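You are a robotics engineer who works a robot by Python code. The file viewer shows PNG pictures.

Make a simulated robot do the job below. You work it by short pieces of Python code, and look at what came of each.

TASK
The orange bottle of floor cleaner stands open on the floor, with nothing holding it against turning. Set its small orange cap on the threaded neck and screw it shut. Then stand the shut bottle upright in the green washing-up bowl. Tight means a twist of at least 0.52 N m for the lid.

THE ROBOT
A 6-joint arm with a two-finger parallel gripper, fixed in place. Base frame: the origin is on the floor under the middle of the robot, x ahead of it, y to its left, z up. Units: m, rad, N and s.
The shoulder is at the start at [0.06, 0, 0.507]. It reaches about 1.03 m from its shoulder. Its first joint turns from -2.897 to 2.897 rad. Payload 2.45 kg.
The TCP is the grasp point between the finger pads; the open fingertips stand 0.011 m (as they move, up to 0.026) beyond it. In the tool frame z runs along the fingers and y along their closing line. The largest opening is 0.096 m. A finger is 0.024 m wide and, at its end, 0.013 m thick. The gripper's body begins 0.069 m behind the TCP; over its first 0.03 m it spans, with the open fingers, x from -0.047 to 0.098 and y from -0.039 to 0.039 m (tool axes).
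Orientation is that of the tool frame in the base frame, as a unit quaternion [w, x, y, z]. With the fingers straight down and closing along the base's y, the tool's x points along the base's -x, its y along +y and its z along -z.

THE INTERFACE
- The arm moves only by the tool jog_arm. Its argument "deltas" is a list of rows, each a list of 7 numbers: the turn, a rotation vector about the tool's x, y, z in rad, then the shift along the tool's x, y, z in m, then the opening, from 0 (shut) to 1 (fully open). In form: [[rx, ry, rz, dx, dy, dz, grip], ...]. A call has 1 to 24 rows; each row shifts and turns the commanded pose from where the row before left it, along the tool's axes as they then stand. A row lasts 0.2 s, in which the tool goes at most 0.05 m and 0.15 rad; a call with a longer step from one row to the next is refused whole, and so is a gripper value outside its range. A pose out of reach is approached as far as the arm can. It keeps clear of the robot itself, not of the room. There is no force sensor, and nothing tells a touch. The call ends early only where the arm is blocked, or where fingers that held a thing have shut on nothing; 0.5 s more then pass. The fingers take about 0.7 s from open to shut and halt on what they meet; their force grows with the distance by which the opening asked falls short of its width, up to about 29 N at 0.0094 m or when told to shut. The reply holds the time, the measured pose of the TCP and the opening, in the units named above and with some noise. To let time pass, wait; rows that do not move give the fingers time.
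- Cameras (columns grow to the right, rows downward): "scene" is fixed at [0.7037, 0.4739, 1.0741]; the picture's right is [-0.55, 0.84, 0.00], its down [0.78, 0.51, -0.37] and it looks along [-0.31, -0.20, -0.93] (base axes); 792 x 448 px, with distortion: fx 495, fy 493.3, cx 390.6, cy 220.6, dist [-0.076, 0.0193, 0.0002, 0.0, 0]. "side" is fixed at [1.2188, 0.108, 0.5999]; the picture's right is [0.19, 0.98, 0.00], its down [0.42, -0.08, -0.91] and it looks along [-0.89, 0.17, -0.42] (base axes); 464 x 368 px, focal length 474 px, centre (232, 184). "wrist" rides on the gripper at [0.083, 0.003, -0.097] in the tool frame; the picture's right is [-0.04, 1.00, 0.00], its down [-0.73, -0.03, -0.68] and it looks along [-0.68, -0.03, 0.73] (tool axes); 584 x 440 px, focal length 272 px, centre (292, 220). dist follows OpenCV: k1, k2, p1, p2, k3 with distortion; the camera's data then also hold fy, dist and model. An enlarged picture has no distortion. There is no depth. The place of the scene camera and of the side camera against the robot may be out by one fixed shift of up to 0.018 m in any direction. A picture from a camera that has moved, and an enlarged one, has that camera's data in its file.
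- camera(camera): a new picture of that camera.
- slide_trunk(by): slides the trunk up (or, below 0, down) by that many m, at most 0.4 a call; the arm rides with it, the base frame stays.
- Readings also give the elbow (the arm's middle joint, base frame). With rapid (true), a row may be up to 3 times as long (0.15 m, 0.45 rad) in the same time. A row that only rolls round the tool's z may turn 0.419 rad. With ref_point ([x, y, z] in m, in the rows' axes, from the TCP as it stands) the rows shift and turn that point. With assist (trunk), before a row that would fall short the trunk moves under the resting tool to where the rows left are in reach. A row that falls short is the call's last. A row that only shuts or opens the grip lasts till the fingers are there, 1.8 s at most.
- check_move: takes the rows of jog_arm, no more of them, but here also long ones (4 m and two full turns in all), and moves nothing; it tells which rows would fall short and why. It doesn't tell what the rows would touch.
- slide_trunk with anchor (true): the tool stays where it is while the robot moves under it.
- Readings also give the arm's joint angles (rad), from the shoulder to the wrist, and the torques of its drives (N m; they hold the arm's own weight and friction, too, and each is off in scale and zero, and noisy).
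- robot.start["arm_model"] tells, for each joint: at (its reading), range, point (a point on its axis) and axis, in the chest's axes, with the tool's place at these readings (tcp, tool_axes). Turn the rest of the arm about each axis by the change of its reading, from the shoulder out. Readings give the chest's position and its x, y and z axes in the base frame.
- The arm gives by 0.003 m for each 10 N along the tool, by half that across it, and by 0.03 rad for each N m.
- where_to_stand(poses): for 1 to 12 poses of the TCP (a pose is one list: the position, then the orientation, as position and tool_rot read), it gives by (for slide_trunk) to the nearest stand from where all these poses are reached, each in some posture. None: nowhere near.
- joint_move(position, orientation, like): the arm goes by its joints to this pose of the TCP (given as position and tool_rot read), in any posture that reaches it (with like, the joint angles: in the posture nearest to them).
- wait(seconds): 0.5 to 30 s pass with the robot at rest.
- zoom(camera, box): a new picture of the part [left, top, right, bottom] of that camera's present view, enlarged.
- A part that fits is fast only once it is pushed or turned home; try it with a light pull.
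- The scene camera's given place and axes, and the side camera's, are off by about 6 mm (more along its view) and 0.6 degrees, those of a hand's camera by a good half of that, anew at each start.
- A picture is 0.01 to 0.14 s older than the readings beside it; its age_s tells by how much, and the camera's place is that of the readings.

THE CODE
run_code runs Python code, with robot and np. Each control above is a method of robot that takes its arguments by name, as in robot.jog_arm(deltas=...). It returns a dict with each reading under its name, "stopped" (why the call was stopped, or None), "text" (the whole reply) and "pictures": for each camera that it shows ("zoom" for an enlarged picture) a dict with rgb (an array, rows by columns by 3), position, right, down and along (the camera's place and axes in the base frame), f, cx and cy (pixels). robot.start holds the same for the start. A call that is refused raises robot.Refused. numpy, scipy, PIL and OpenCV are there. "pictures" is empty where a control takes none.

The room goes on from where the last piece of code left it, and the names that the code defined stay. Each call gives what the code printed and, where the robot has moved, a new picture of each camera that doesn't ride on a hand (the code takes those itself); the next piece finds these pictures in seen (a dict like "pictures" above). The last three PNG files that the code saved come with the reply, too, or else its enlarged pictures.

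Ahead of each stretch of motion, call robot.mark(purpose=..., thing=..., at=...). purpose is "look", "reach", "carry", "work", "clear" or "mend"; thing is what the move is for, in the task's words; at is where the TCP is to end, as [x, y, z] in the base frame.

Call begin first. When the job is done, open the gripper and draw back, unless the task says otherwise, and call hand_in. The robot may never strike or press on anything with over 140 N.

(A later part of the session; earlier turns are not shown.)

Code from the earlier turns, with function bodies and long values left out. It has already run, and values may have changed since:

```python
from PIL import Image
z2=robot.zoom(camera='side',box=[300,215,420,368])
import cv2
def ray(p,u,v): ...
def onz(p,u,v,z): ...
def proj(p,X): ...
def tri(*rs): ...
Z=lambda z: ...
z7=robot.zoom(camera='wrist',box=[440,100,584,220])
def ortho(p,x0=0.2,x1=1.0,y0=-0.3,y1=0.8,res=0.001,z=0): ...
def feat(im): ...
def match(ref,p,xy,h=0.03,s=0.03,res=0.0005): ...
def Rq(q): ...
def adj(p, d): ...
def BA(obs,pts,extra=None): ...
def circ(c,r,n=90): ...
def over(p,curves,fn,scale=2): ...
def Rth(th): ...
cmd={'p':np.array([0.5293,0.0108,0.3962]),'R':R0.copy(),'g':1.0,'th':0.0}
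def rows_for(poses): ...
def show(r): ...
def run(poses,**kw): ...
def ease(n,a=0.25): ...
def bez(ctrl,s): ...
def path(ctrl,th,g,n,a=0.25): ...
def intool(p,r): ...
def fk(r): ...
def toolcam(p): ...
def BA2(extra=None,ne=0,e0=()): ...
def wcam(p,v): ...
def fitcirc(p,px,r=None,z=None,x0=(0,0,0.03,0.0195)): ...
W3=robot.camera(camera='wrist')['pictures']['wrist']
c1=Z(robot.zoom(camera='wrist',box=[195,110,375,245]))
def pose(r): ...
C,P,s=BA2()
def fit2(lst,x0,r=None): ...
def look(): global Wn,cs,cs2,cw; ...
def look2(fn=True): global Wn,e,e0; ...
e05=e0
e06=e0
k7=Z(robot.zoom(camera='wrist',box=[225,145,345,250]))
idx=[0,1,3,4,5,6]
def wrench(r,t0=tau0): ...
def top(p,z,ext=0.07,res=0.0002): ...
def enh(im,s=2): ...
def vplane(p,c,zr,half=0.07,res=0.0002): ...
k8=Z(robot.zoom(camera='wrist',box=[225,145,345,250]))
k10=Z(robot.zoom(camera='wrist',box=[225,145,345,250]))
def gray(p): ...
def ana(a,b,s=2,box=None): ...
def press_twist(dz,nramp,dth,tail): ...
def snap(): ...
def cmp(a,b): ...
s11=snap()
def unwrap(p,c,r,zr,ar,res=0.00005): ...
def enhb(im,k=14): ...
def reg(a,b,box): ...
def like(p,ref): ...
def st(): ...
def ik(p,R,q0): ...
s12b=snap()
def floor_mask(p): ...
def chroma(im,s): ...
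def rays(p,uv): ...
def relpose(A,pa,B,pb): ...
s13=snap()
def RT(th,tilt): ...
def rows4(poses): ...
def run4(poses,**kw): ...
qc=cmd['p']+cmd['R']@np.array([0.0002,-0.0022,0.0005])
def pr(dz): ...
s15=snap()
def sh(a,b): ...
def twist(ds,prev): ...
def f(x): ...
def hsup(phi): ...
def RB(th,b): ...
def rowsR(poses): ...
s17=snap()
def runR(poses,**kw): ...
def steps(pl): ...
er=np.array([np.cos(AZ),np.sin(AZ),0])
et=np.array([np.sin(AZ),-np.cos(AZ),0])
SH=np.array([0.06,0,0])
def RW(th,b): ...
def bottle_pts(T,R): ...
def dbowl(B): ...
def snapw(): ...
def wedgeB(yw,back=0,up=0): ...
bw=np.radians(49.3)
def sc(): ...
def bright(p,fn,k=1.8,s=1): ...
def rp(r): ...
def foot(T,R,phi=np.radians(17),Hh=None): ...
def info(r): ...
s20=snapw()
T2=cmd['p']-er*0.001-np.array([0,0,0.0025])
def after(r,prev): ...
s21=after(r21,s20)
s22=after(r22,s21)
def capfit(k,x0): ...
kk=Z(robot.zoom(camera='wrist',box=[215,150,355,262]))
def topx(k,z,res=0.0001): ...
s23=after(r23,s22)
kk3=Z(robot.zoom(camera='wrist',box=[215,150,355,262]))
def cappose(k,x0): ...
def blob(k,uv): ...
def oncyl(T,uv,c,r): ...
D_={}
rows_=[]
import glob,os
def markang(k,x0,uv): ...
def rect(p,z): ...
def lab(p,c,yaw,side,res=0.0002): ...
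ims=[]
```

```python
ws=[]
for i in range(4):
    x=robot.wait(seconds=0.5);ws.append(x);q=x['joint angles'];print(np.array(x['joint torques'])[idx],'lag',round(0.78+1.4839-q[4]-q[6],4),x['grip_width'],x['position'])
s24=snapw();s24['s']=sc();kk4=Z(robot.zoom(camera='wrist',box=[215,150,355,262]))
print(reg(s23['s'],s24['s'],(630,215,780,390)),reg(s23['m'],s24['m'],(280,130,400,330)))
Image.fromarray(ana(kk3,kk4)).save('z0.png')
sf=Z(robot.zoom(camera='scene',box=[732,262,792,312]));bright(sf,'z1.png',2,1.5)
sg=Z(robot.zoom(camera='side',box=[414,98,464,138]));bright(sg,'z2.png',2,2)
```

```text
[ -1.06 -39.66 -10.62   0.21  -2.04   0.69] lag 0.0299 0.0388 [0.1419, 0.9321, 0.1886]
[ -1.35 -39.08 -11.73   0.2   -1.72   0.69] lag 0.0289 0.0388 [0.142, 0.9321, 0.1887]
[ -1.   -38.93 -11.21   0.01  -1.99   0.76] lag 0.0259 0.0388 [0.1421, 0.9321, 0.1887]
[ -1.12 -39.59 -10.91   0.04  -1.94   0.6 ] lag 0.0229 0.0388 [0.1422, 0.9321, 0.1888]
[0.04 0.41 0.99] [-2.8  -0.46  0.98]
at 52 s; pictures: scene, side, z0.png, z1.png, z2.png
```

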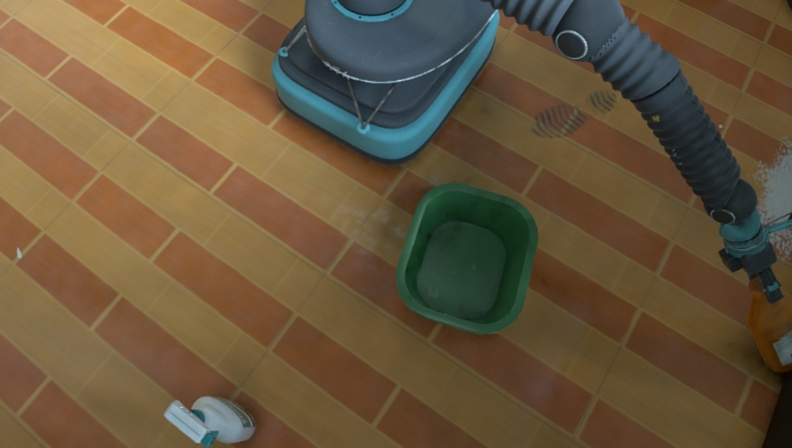

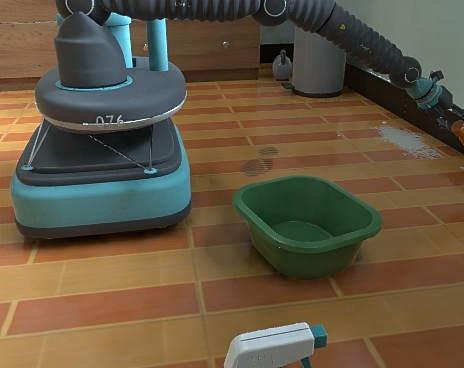

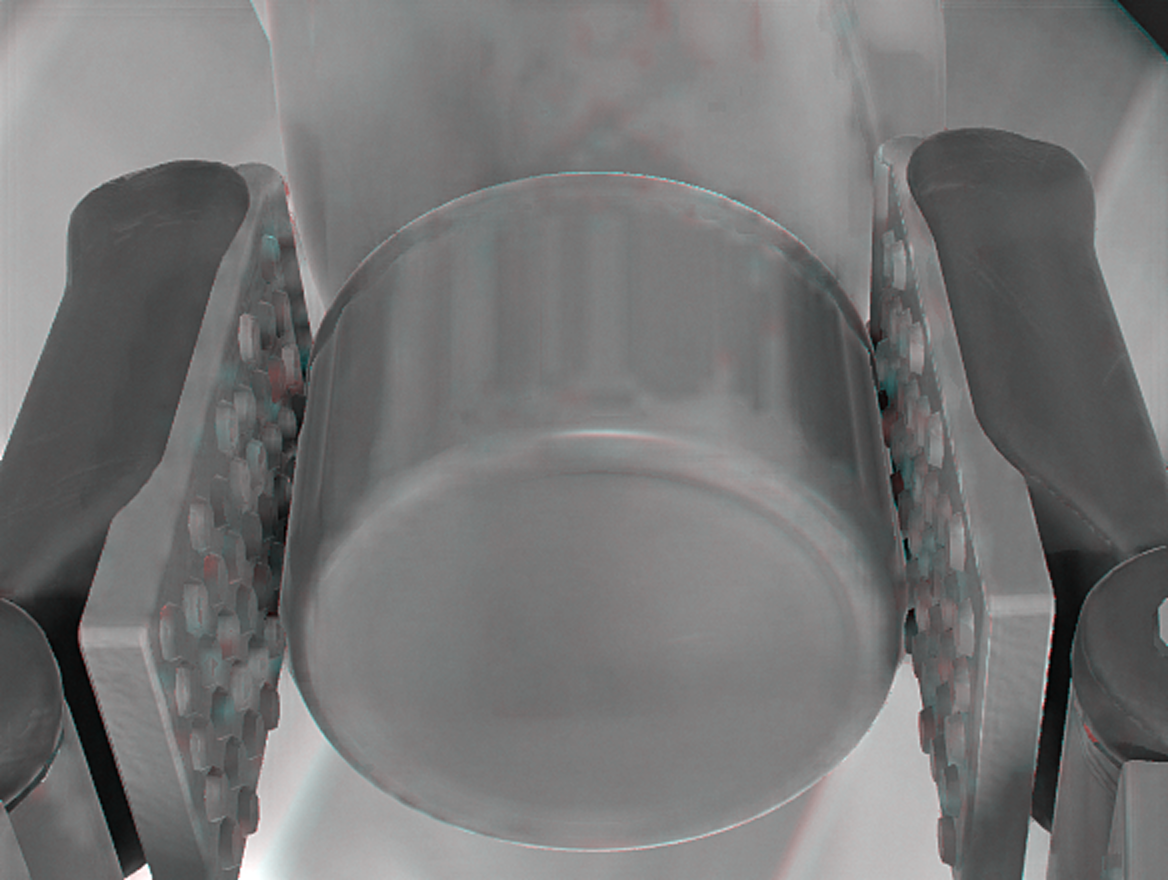

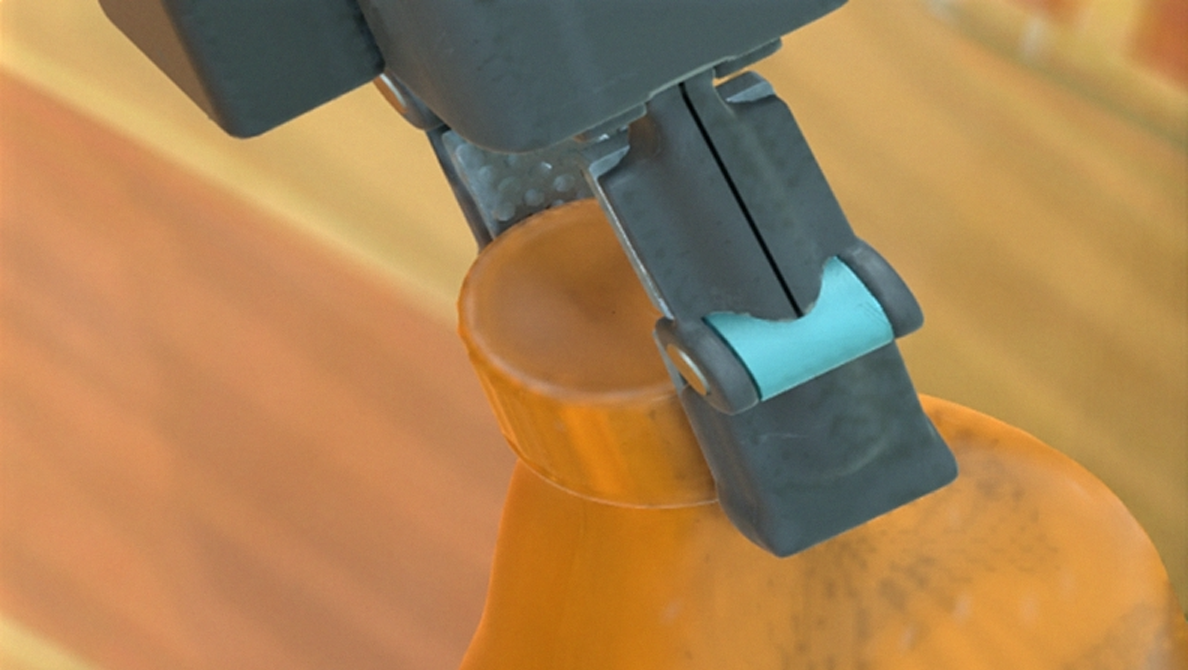

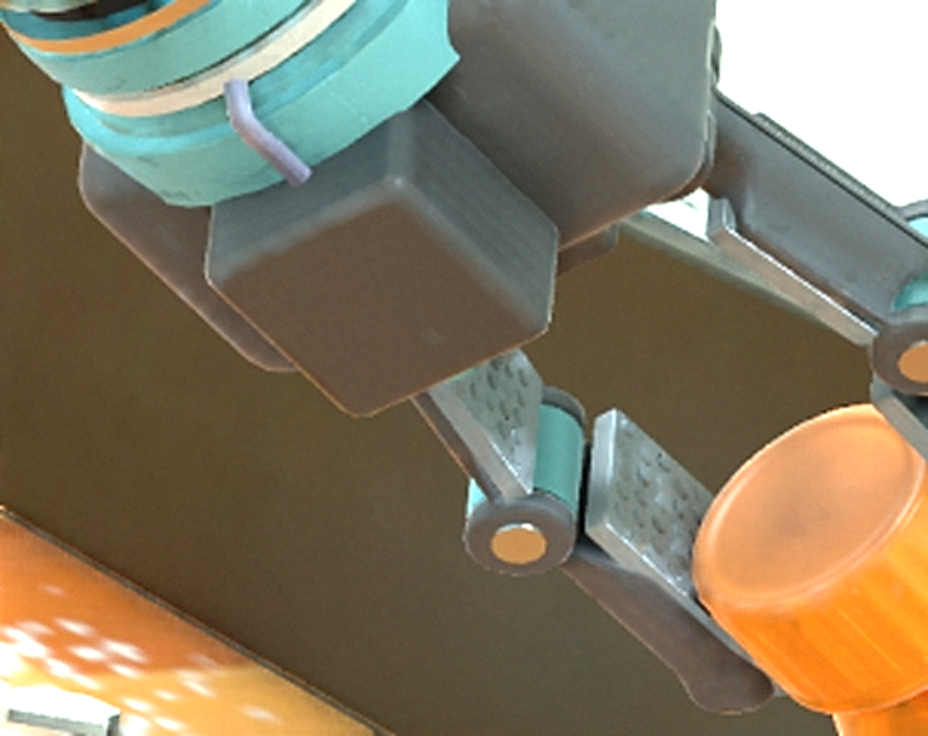

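```python
for s_ in(s23,s24):
    print(np.round(blob(s_['k'],np.array((436,116))/1.5),2),np.round(blob(s_['k'],np.array((522,543))/1.5),2),np.round(blob(s_['k'],np.array((256,326))/1.5),2))
print('cap rim ribs',reg(kk3,kk4,(135,150,165,340)),reg(kk3,kk4,(430,150,460,340)),reg(kk3,kk4,(230,75,370,105)))
ks=[Z(robot.zoom(camera='wrist',box=[240,155,330,223])) for i in range(6)]
ka=dict(ks[0]);ka['rgb']=np.mean([k['rgb'] for k in ks],0).astype(np.float32)
g=ka['rgb'][...,2];d=cv2.GaussianBlur(g,(0,0),2)-cv2.GaussianBlur(g,(0,0),12)
Image.fromarray(cv2.resize(np.clip(128+d*25,0,255).astype(np.uint8),None,fx=2,fy=2)).save('z0.png')
print(robot.check_move(deltas=[[0,0,0.3,0,0,0,0]])['text'])
```

```text
[291.76  76.06] [347.87 361.58] [171.74 214.18]
[291.02  75.9 ] [346.93 360.79] [176.62 216.71]
cap rim ribs [ 0.17 -0.15  0.96] [-0.01 -0.02  0.94] [ 0.33 -0.75  0.9 ]
every row is in reach
at 52 s; pictures: scene, side, z0.png
```

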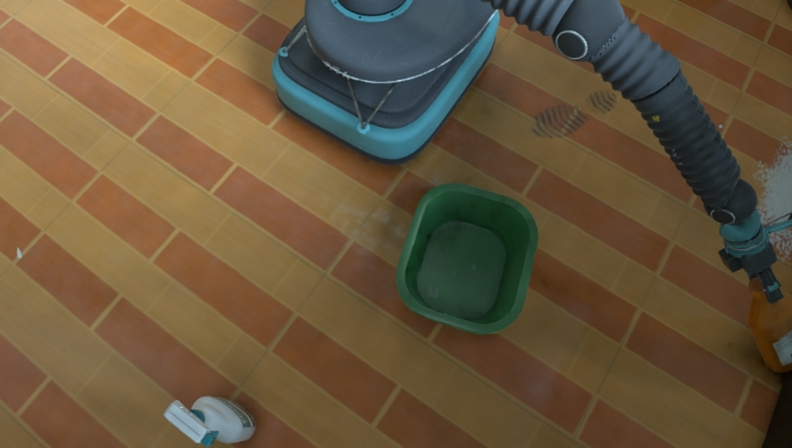

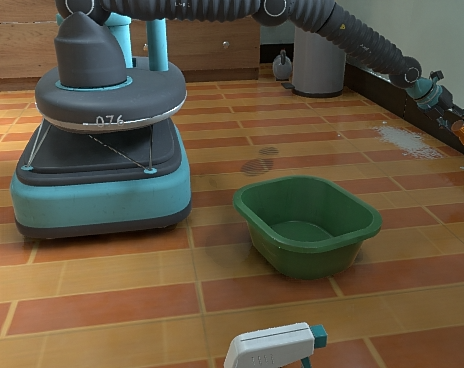

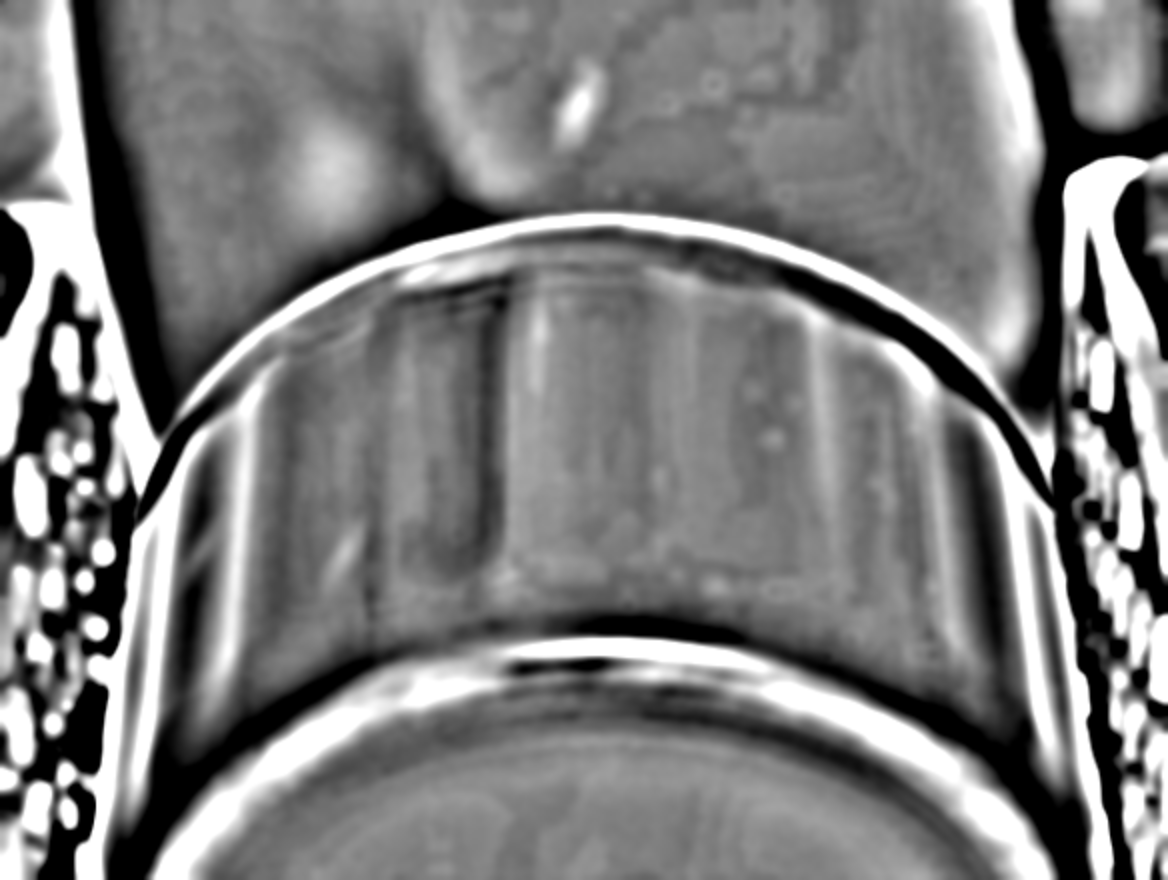

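```python
T3=T2-0.002*cmd['R'][:,2]
robot.mark(purpose='work',thing='small orange cap',at=[float(v) for v in T3])
r25=runR([(T3,RW(t,bw),0) for t in(0.79,0.85,0.90)]);thw=0.90
q=r25['joint angles'];print('lag',round(thw+1.4839-q[4]-q[6],4))
s25=after(r25,s24)
def fine():
    ks=[Z(robot.zoom(camera='wrist',box=[240,155,330,223])) for i in range(4)]
    k=dict(ks[0]);k['rgb']=np.mean([k['rgb'] for k in ks],0).astype(np.float32);return k
def fimg(k):
    g=k['rgb'][...,2];d=cv2.GaussianBlur(g,(0,0),2)-cv2.GaussianBlur(g,(0,0),12);return np.clip(128+d*25,0,255).astype(np.uint8)
kb=fine();Image.fromarray(cv2.resize(np.hstack([fimg(ka),fimg(kb)]),None,fx=1.5,fy=1.5)).save('z1.png')
```

```text
t 52.9 stop None pos [0.1448, 0.9311, 0.1885] err mm [ 3.2 -1.9  3.5] rot err [-0.0196  0.0149 -0.0268] w 0.0395 
  q [-1.482, 1.487, 0.0, 0.653, -0.014, 0.117, 2.37] tau [-1.99, -40.39, 1.42, -11.34, 0.26, -1.79, 0.68]
lag 0.0279
dtau [-2.1   8.7   3.72  0.84  0.93  0.41] chest [-0.0004, -0.0003, 0.5061] [-0.0001, -0.0001, 1.0] gaps -0.0075 -0.0126
at 53 s; pictures: scene, side, z0.png, z2.png, z1.png
```

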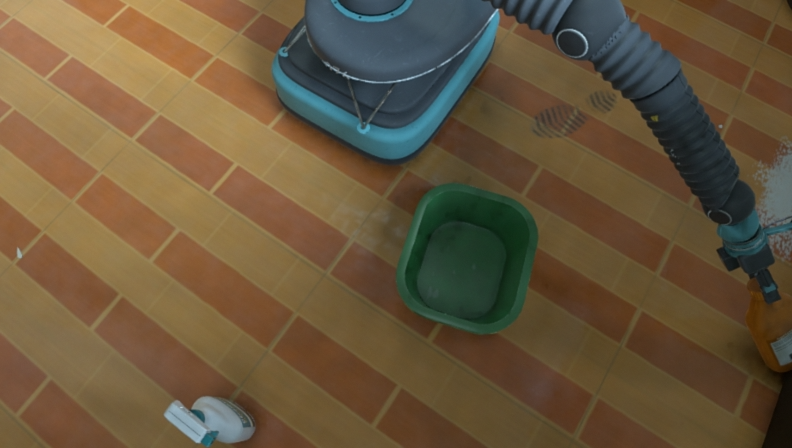

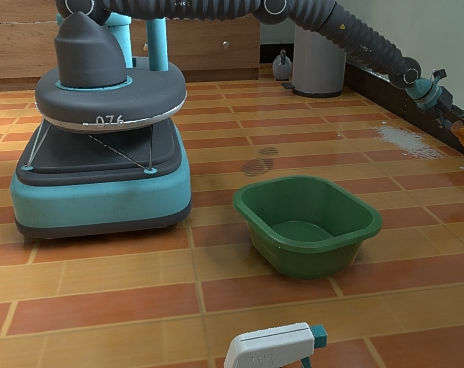

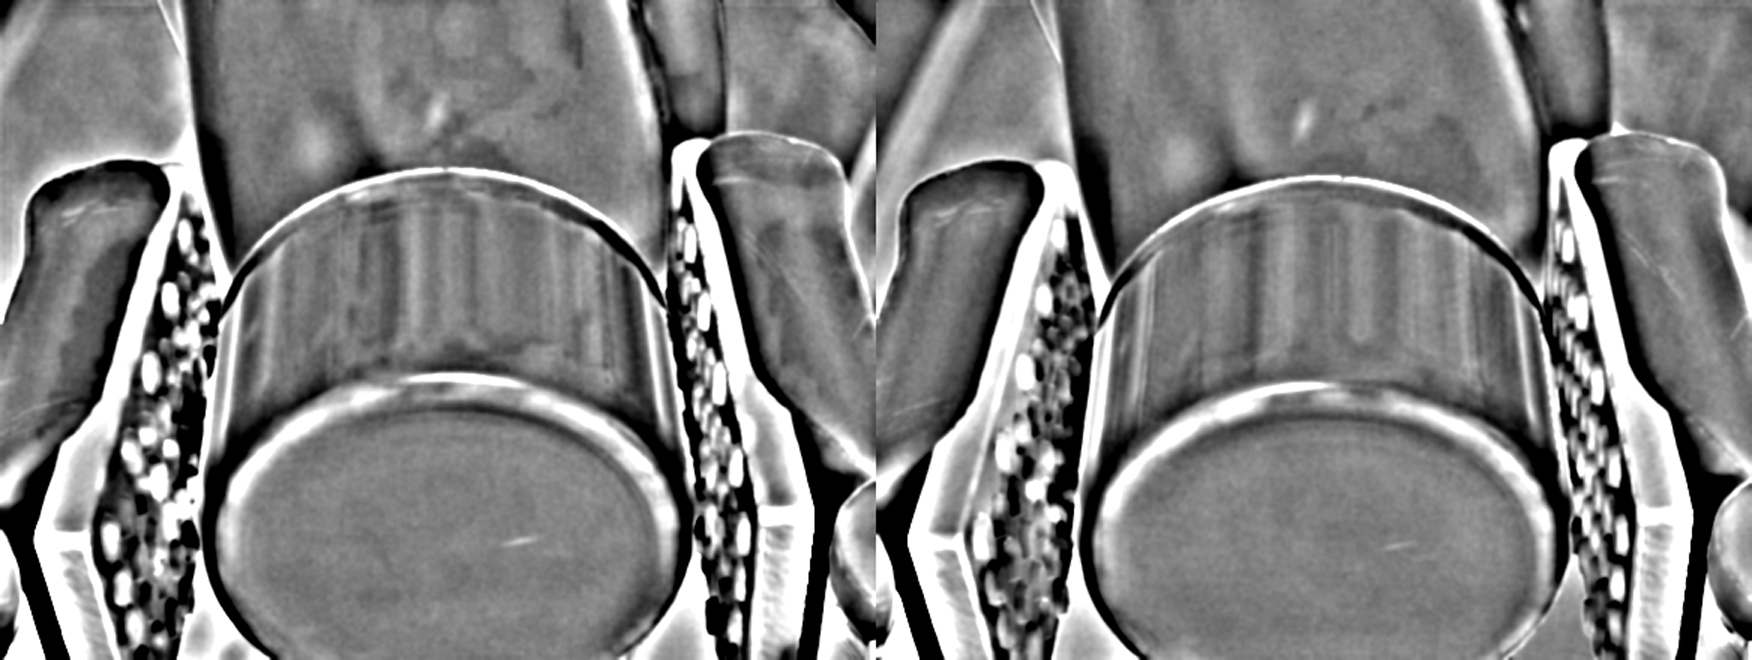

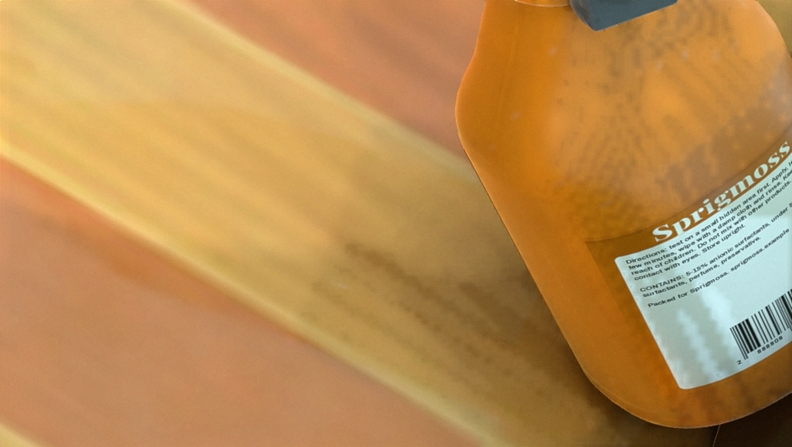

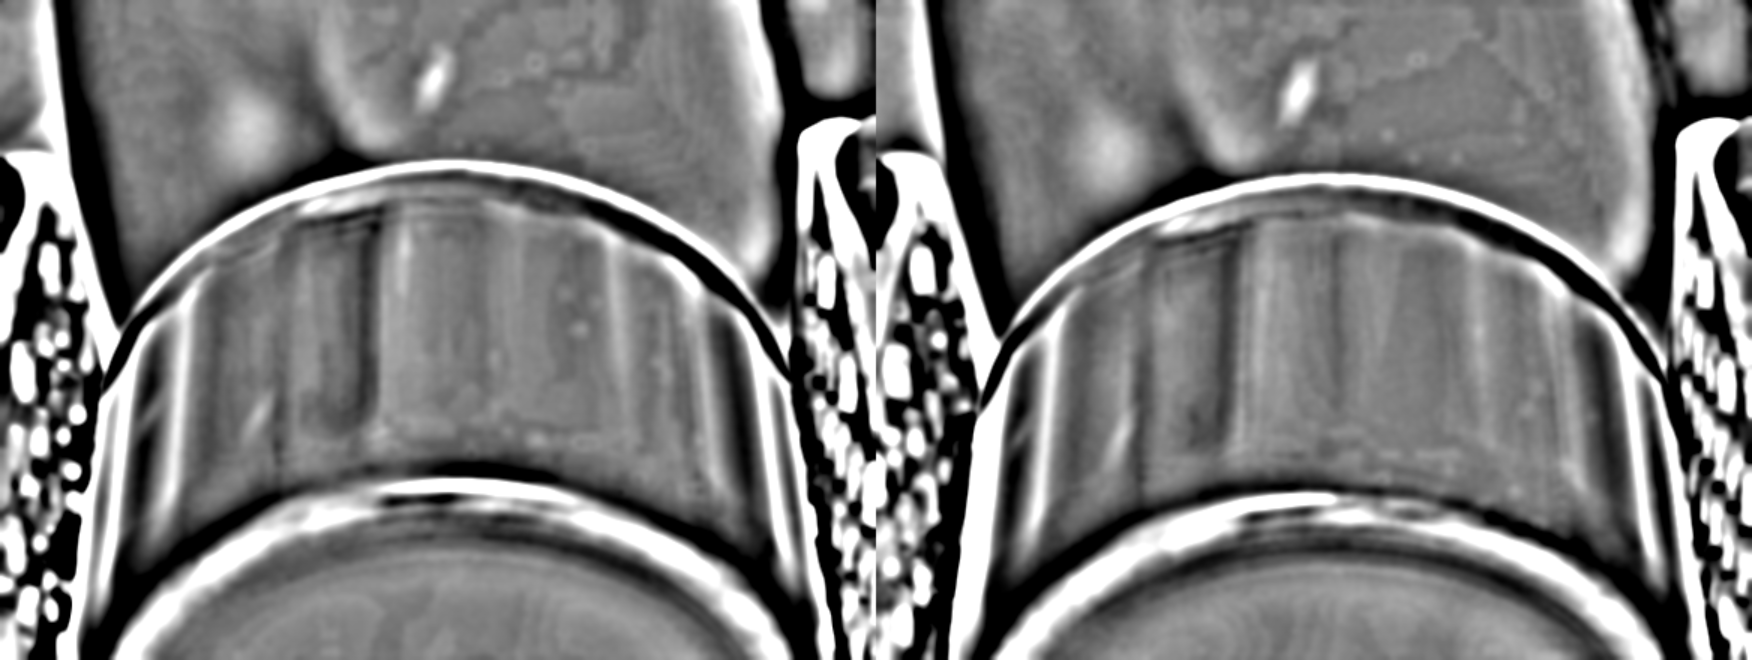

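```python
def diam(k):
    T=adj(toolcam(k),C['wrist']);return enhb(ortho(T,-0.035,0.04,-0.024,0.02399,0.0001,0.0),10)
Image.fromarray(np.hstack([diam(p) for p in(k10,s11['k'],s22['k'],s25['k'])])).save('z0.png')
T4=T3+et*0.010-er*0.0008-np.array([0,0,0.003])
robot.mark(purpose='work',thing='small orange cap',at=[float(v) for v in T4])
r26=runR([(T3+(T4-T3)*s_,RW(thw,bw),0) for s_ in(0.5,1)]);info(r26)
s26=snapw();kc=fine();Image.fromarray(cv2.resize(np.hstack([fimg(kb),fimg(kc)]),None,fx=1.5,fy=1.5)).save('z1.png')
```

```text
t 53.5 stop None pos [0.1492, 0.9315, 0.19] err mm [-2.3  0.2  8. ] rot err [-0.01    0.0255 -0.0125] w 0.0395 
  q [-1.47, 1.489, 0.0, 0.648, 0.164, 0.122, 2.201] tau [1.05, -35.71, 1.77, -9.05, -0.46, -1.49, 0.52]
dtau [ 0.94 13.38  6.01  0.12  1.23  0.25] chest [-0.0004, -0.0005, 0.5062] [-0.0002, -0.0005, 1.0] gaps -0.006 -0.0133
at 54 s; pictures: scene, side, z0.png, z1.png
```

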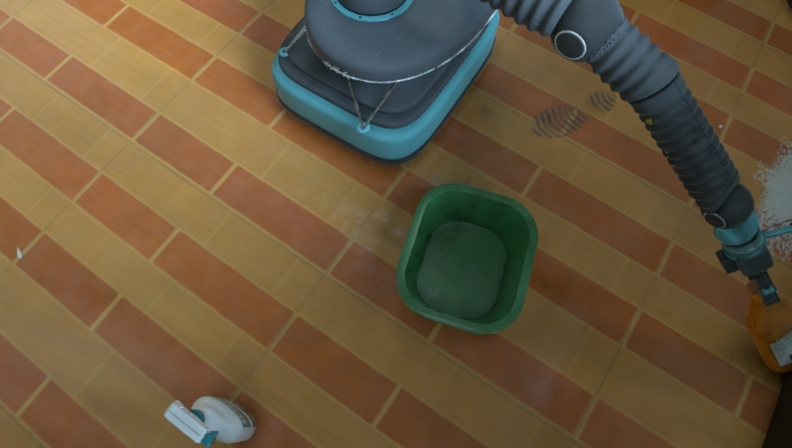

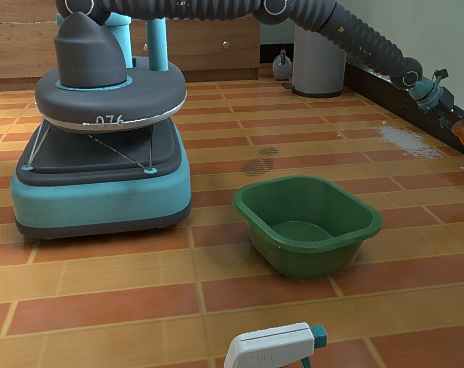

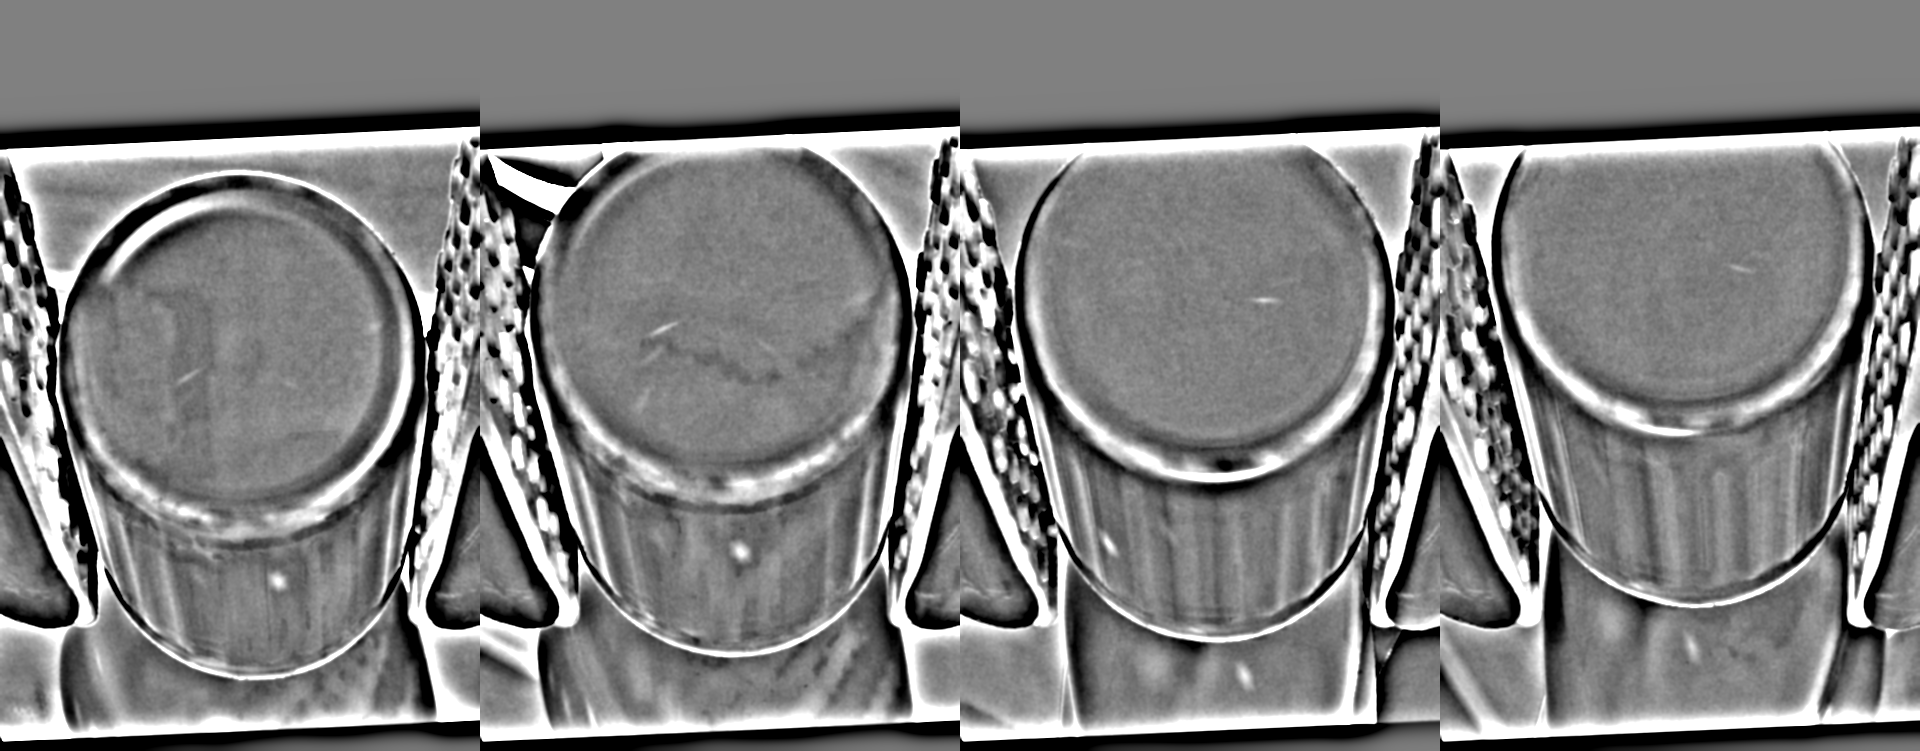

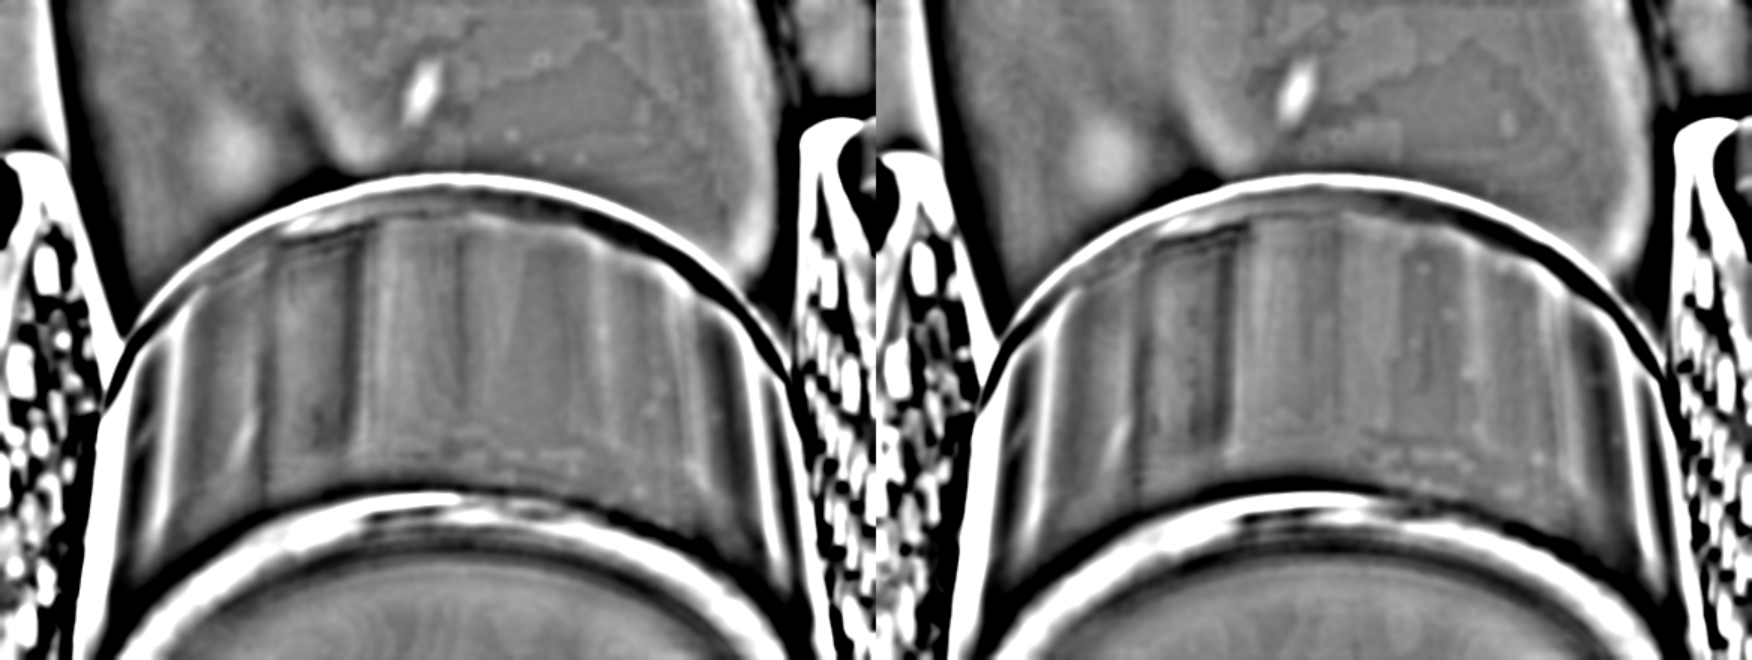

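```python
T5=T4-er*0.0017
robot.mark(purpose='work',thing='small orange cap',at=[float(v) for v in T5])
r27=runR([(T5,RW(t,bw),0) for t in(0.91,1.05)]);thw=1.05
s27=after(r27,s26);kd=fine();Image.fromarray(cv2.resize(np.hstack([fimg(kc),fimg(kd)]),None,fx=1.5,fy=1.5)).save('z1.png')
```

```text
t 54.4 stop None pos [0.1535, 0.9273, 0.1867] err mm [ 2.1 -2.3  4.7] rot err [-0.0141  0.0196 -0.0276] w 0.0395 
  q [-1.468, 1.482, 0.0, 0.67, 0.105, 0.106, 2.391] tau [-1.64, -39.54, 1.83, -11.04, 0.21, -1.46, 0.66]
dtau [-1.75  9.55  4.02  0.79  1.26  0.39] chest [-0.0003, -0.0003, 0.506] [-0.0001, -0.0002, 1.0] gaps -0.0101 -0.0091
at 54 s; pictures: scene, side, z0.png, z2.png, z1.png
```

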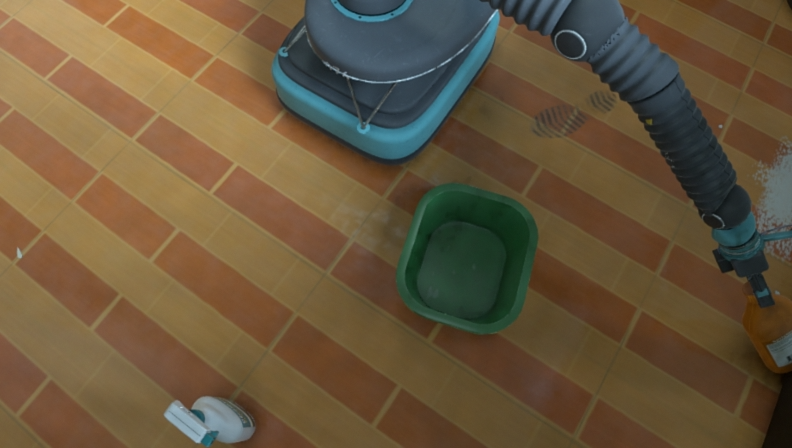

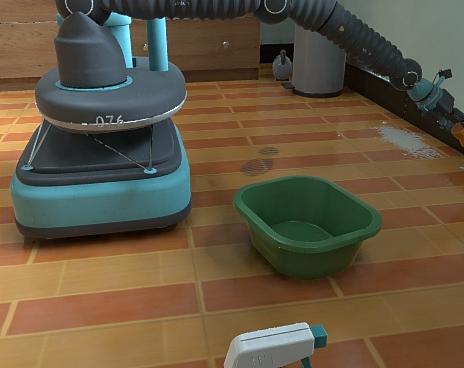

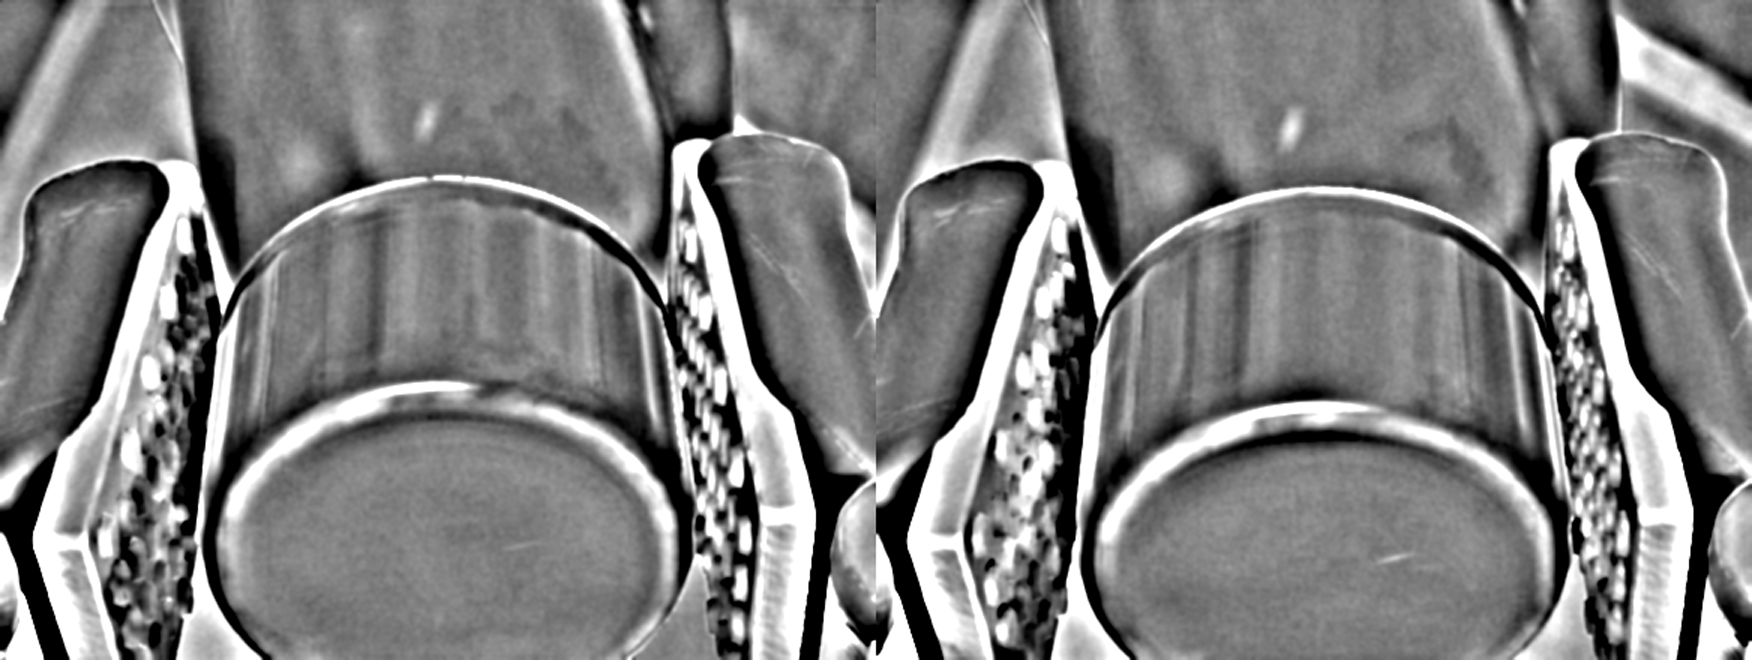

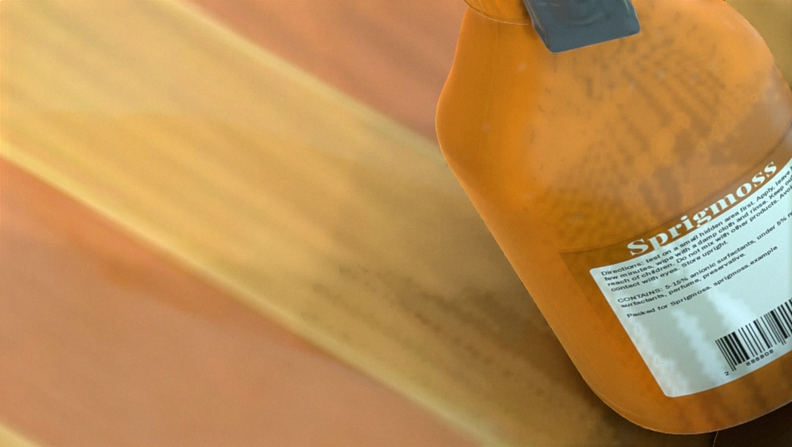

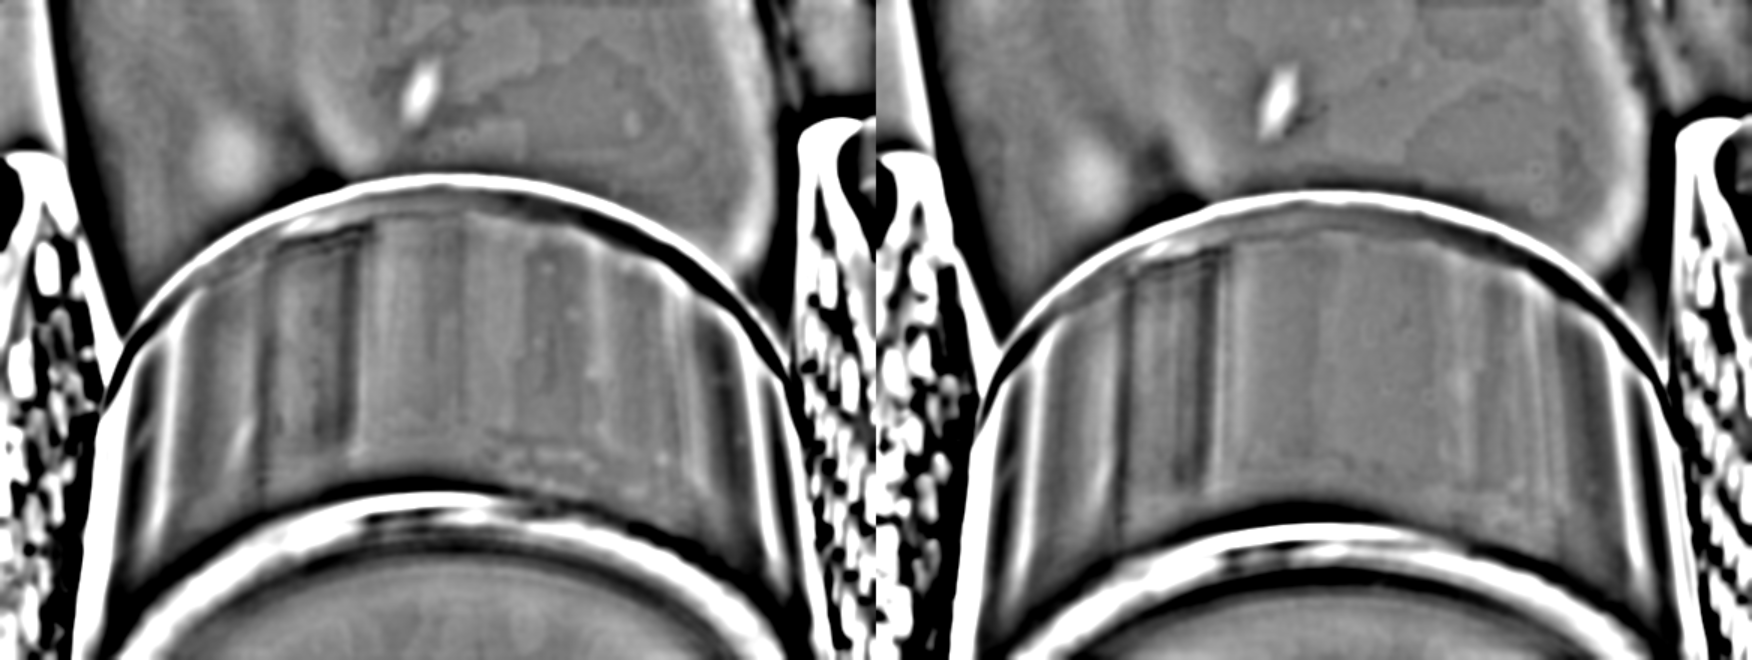

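```python
H=0.248
Bs0=cmd['p']+H*cmd['R'][:,2];Be=SH+0.58*er+[0,0,0.012];print(Bs0)
N_=20;s=ease(N_,0.3);pl=[]
for i,si in enumerate(s):
    u_=min(1,(i+1)/10);th=thw+(0.1-thw)*(3*u_**2-2*u_**3)
    v_=min(1,si/0.8);b=bw*(1-v_)*(1-0.25*v_)
    B=Bs0+(Be-Bs0)*si;B[2]=hsup(th-0.44)*np.sin(b)+0.002+0.010*min(1,si*3);R=RW(th,b);pl.append((B-H*R[:,2],R,0))
    if i<14: print(B,round(th,2),ik(pl[-1][0],R,[-1.484,1.4,0,0.75,0,0.15,1.484+th]))
print(steps(pl),robot.check_move(deltas=rowsR(pl))['text'])
```

```text
[0.1678 1.1169 0.0203]
[0.1674 1.1137 0.0338] 1.02 [-1.4709  1.4667  0.      0.6587  0.0592  0.1641  2.4404]
[0.1664 1.1041 0.0325] 0.95 [-1.4711  1.4401  0.      0.6969  0.0532  0.1763  2.3742]
[0.1647 1.0881 0.0306] 0.84 [-1.4714  1.4007  0.      0.7508  0.0439  0.201   2.277 ]
[0.1623 1.0656 0.0285] 0.72 [-1.4719  1.3531  0.      0.8114  0.0333  0.2419  2.1584]
[0.1592 1.0367 0.0266] 0.57 [-1.4726  1.301   0.      0.8722  0.0236  0.3009  2.0276]
[0.1555 1.0014 0.0256] 0.43 [-1.4734  1.2469  0.      0.9294  0.0158  0.3777  1.8949]
[0.1514 0.9629 0.0263] 0.31 [-1.4742  1.1961  0.      0.9785  0.0105  0.4634  1.7714]
[0.1473 0.9244 0.0262] 0.2 [-1.4752  1.1548  0.      1.0186  0.007   0.5451  1.6688]
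[0.1432 0.8859 0.0242] 0.13 [-1.4761  1.1223  0.      1.0547  0.0047  0.6187  1.5994]
[0.1392 0.8474 0.0219] 0.1 [-1.477   1.0943  0.      1.091   0.0031  0.6842  1.5749]
[0.1351 0.8089 0.0193] 0.1 [-1.4779  1.0689  0.      1.1298  0.002   0.741   1.5767]
[0.131  0.7703 0.0169] 0.1 [-1.4789  1.045   0.      1.1727  0.0012  0.789   1.5782]
[0.1269 0.7318 0.0146] 0.1 [-1.4798  1.0218  0.      1.2202  0.0006  0.8281  1.5795]
[0.1228 0.6933 0.0124] 0.1 [-1.4808  0.999   0.      1.2727  0.0003  0.8585  1.5807]
(20, np.float64(0.161752862360485), np.float64(0.032627591351186196)) every row is in reach
at 54 s; pictures: scene, side
```

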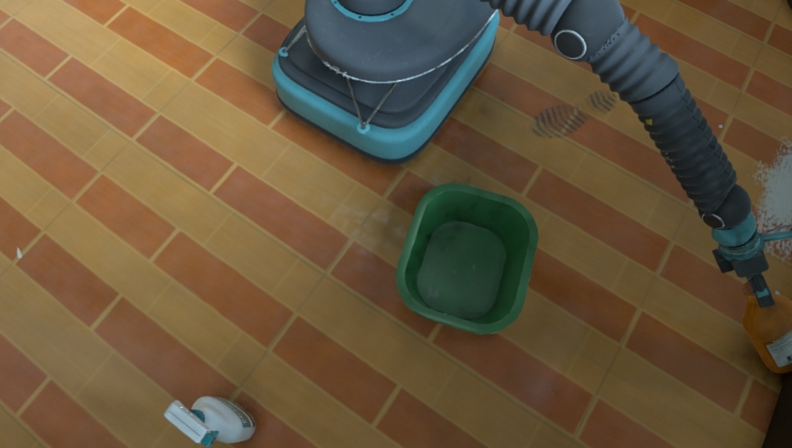

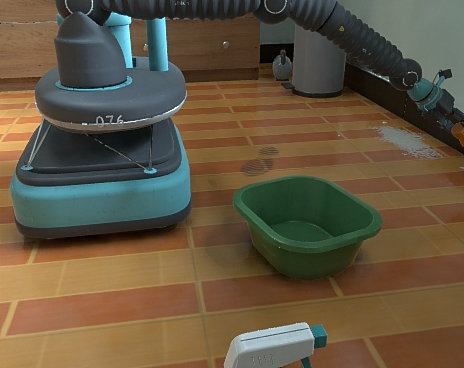

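```python
N_=20;s=ease(N_,0.3);pl=[];ths=thw-np.cumsum([0.02,0.08]+[0.125]*15+[0.075,0.035,0.005])
for i,si in enumerate(s):
    th=ths[i];v_=min(1,si/0.8);b=bw*(1-v_)*(1-0.25*v_)
    B=Bs0+(Be-Bs0)*si-er*0.004*(1-si);B[2]=hsup(th-0.44)*np.sin(b)+[-0.005,-0.002,0,0.001,0.003,0.006,0.009,0.012][min(i,7)];R=RW(th,b);pl.append((B-H*R[:,2],R,0))
print(steps(pl),ths[-1],robot.check_move(deltas=rowsR(pl))['text'])
assert steps(pl)[1]<0.15
robot.mark(purpose='carry',thing='orange bottle of floor cleaner',at=[float(Be[0]),float(Be[1]),0.248])
r28=runR(pl);cmd['th']=ths[-1];print(r28['chest position'],r28['chest axes'])
s28=snapw();over(s28['W'],[],'z0.png')
s28['e']=Z(robot.zoom(camera='side',box=[255,80,405,200]));over(s28['e'],[],'z1.png')
s28['s']=Z(robot.zoom(camera='scene',box=[500,120,680,235]));bright(s28['s'],'z2.png',1.5,1.5)
```

```text
(20, np.float64(0.15058722221629564), np.float64(0.03236777705527521)) -1.0400000000000003 every row is in reach
Traceback (most recent call last):
  File "code62", line 6, in <module>
    assert steps(pl)[1]<0.15
           ^^^^^^^^^^^^^^^^^
AssertionError
at 54 s; pictures: scene, side
```

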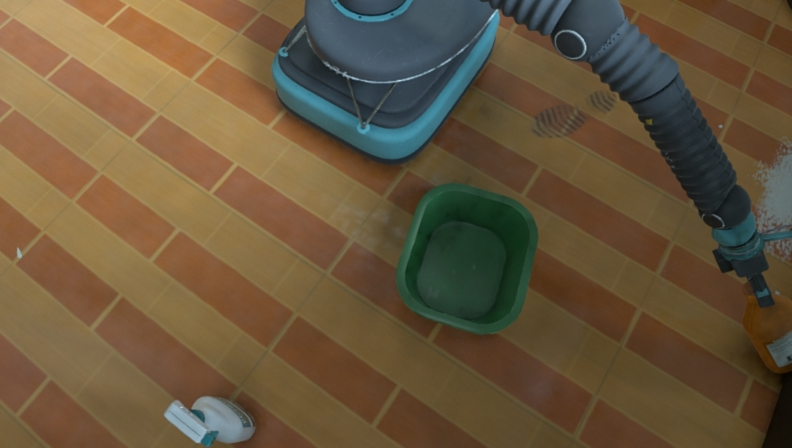

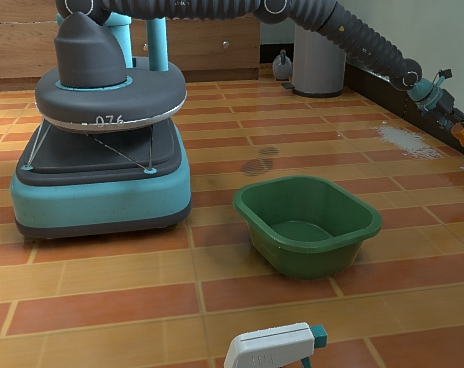

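```python
pl=[];ths=thw-np.cumsum([0.02,0.08]+[0.122]*15+[0.09,0.05,0.02])
for i,si in enumerate(s):
    th=ths[i];v_=min(1,si/0.8);b=bw*(1-v_)*(1-0.25*v_)
    B=Bs0+(Be-Bs0)*si-er*0.004*(1-si);B[2]=hsup(th-0.44)*np.sin(b)+[-0.005,-0.002,0,0.001,0.003,0.006,0.009,0.012][min(i,7)];R=RW(th,b);pl.append((B-H*R[:,2],R,0))
print(steps(pl),ths[-1])
assert steps(pl)[1]<0.15
robot.mark(purpose='carry',thing='orange bottle of floor cleaner',at=[float(Be[0]),float(Be[1]),0.248])
r28=runR(pl);cmd['th']=ths[-1];print(r28['chest position'],r28['chest axes'])
s28=snapw();over(s28['W'],[],'z0.png')
s28['e']=Z(robot.zoom(camera='side',box=[255,80,405,200]));over(s28['e'],[],'z1.png')
s28['s']=Z(robot.zoom(camera='scene',box=[500,120,680,235]));bright(s28['s'],'z2.png',1.5,1.5)
```

```text
(20, np.float64(0.1481079188108455), np.float64(0.03236765523698002)) -1.039999999999999
t 59.5 stop None pos [0.11, 0.5764, 0.2583] err mm [-0.6 -1.4 -1.7] rot err [ 0.0012 -0.0062 -0.0045] w 0.0395 
  q [-1.485, 0.791, 0.0, 1.738, -0.007, 0.607, 0.447] tau [-0.05, -35.11, 2.04, -9.09, -0.45, 0.26, 0.14]
[-0.0003, -0.0, 0.5061] [[1.0, 0.0, 0.0], [0.0, 1.0, -0.0006], [0.0, 0.0006, 1.0]]
at 60 s; pictures: scene, side, z0.png, z1.png, z2.png
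```

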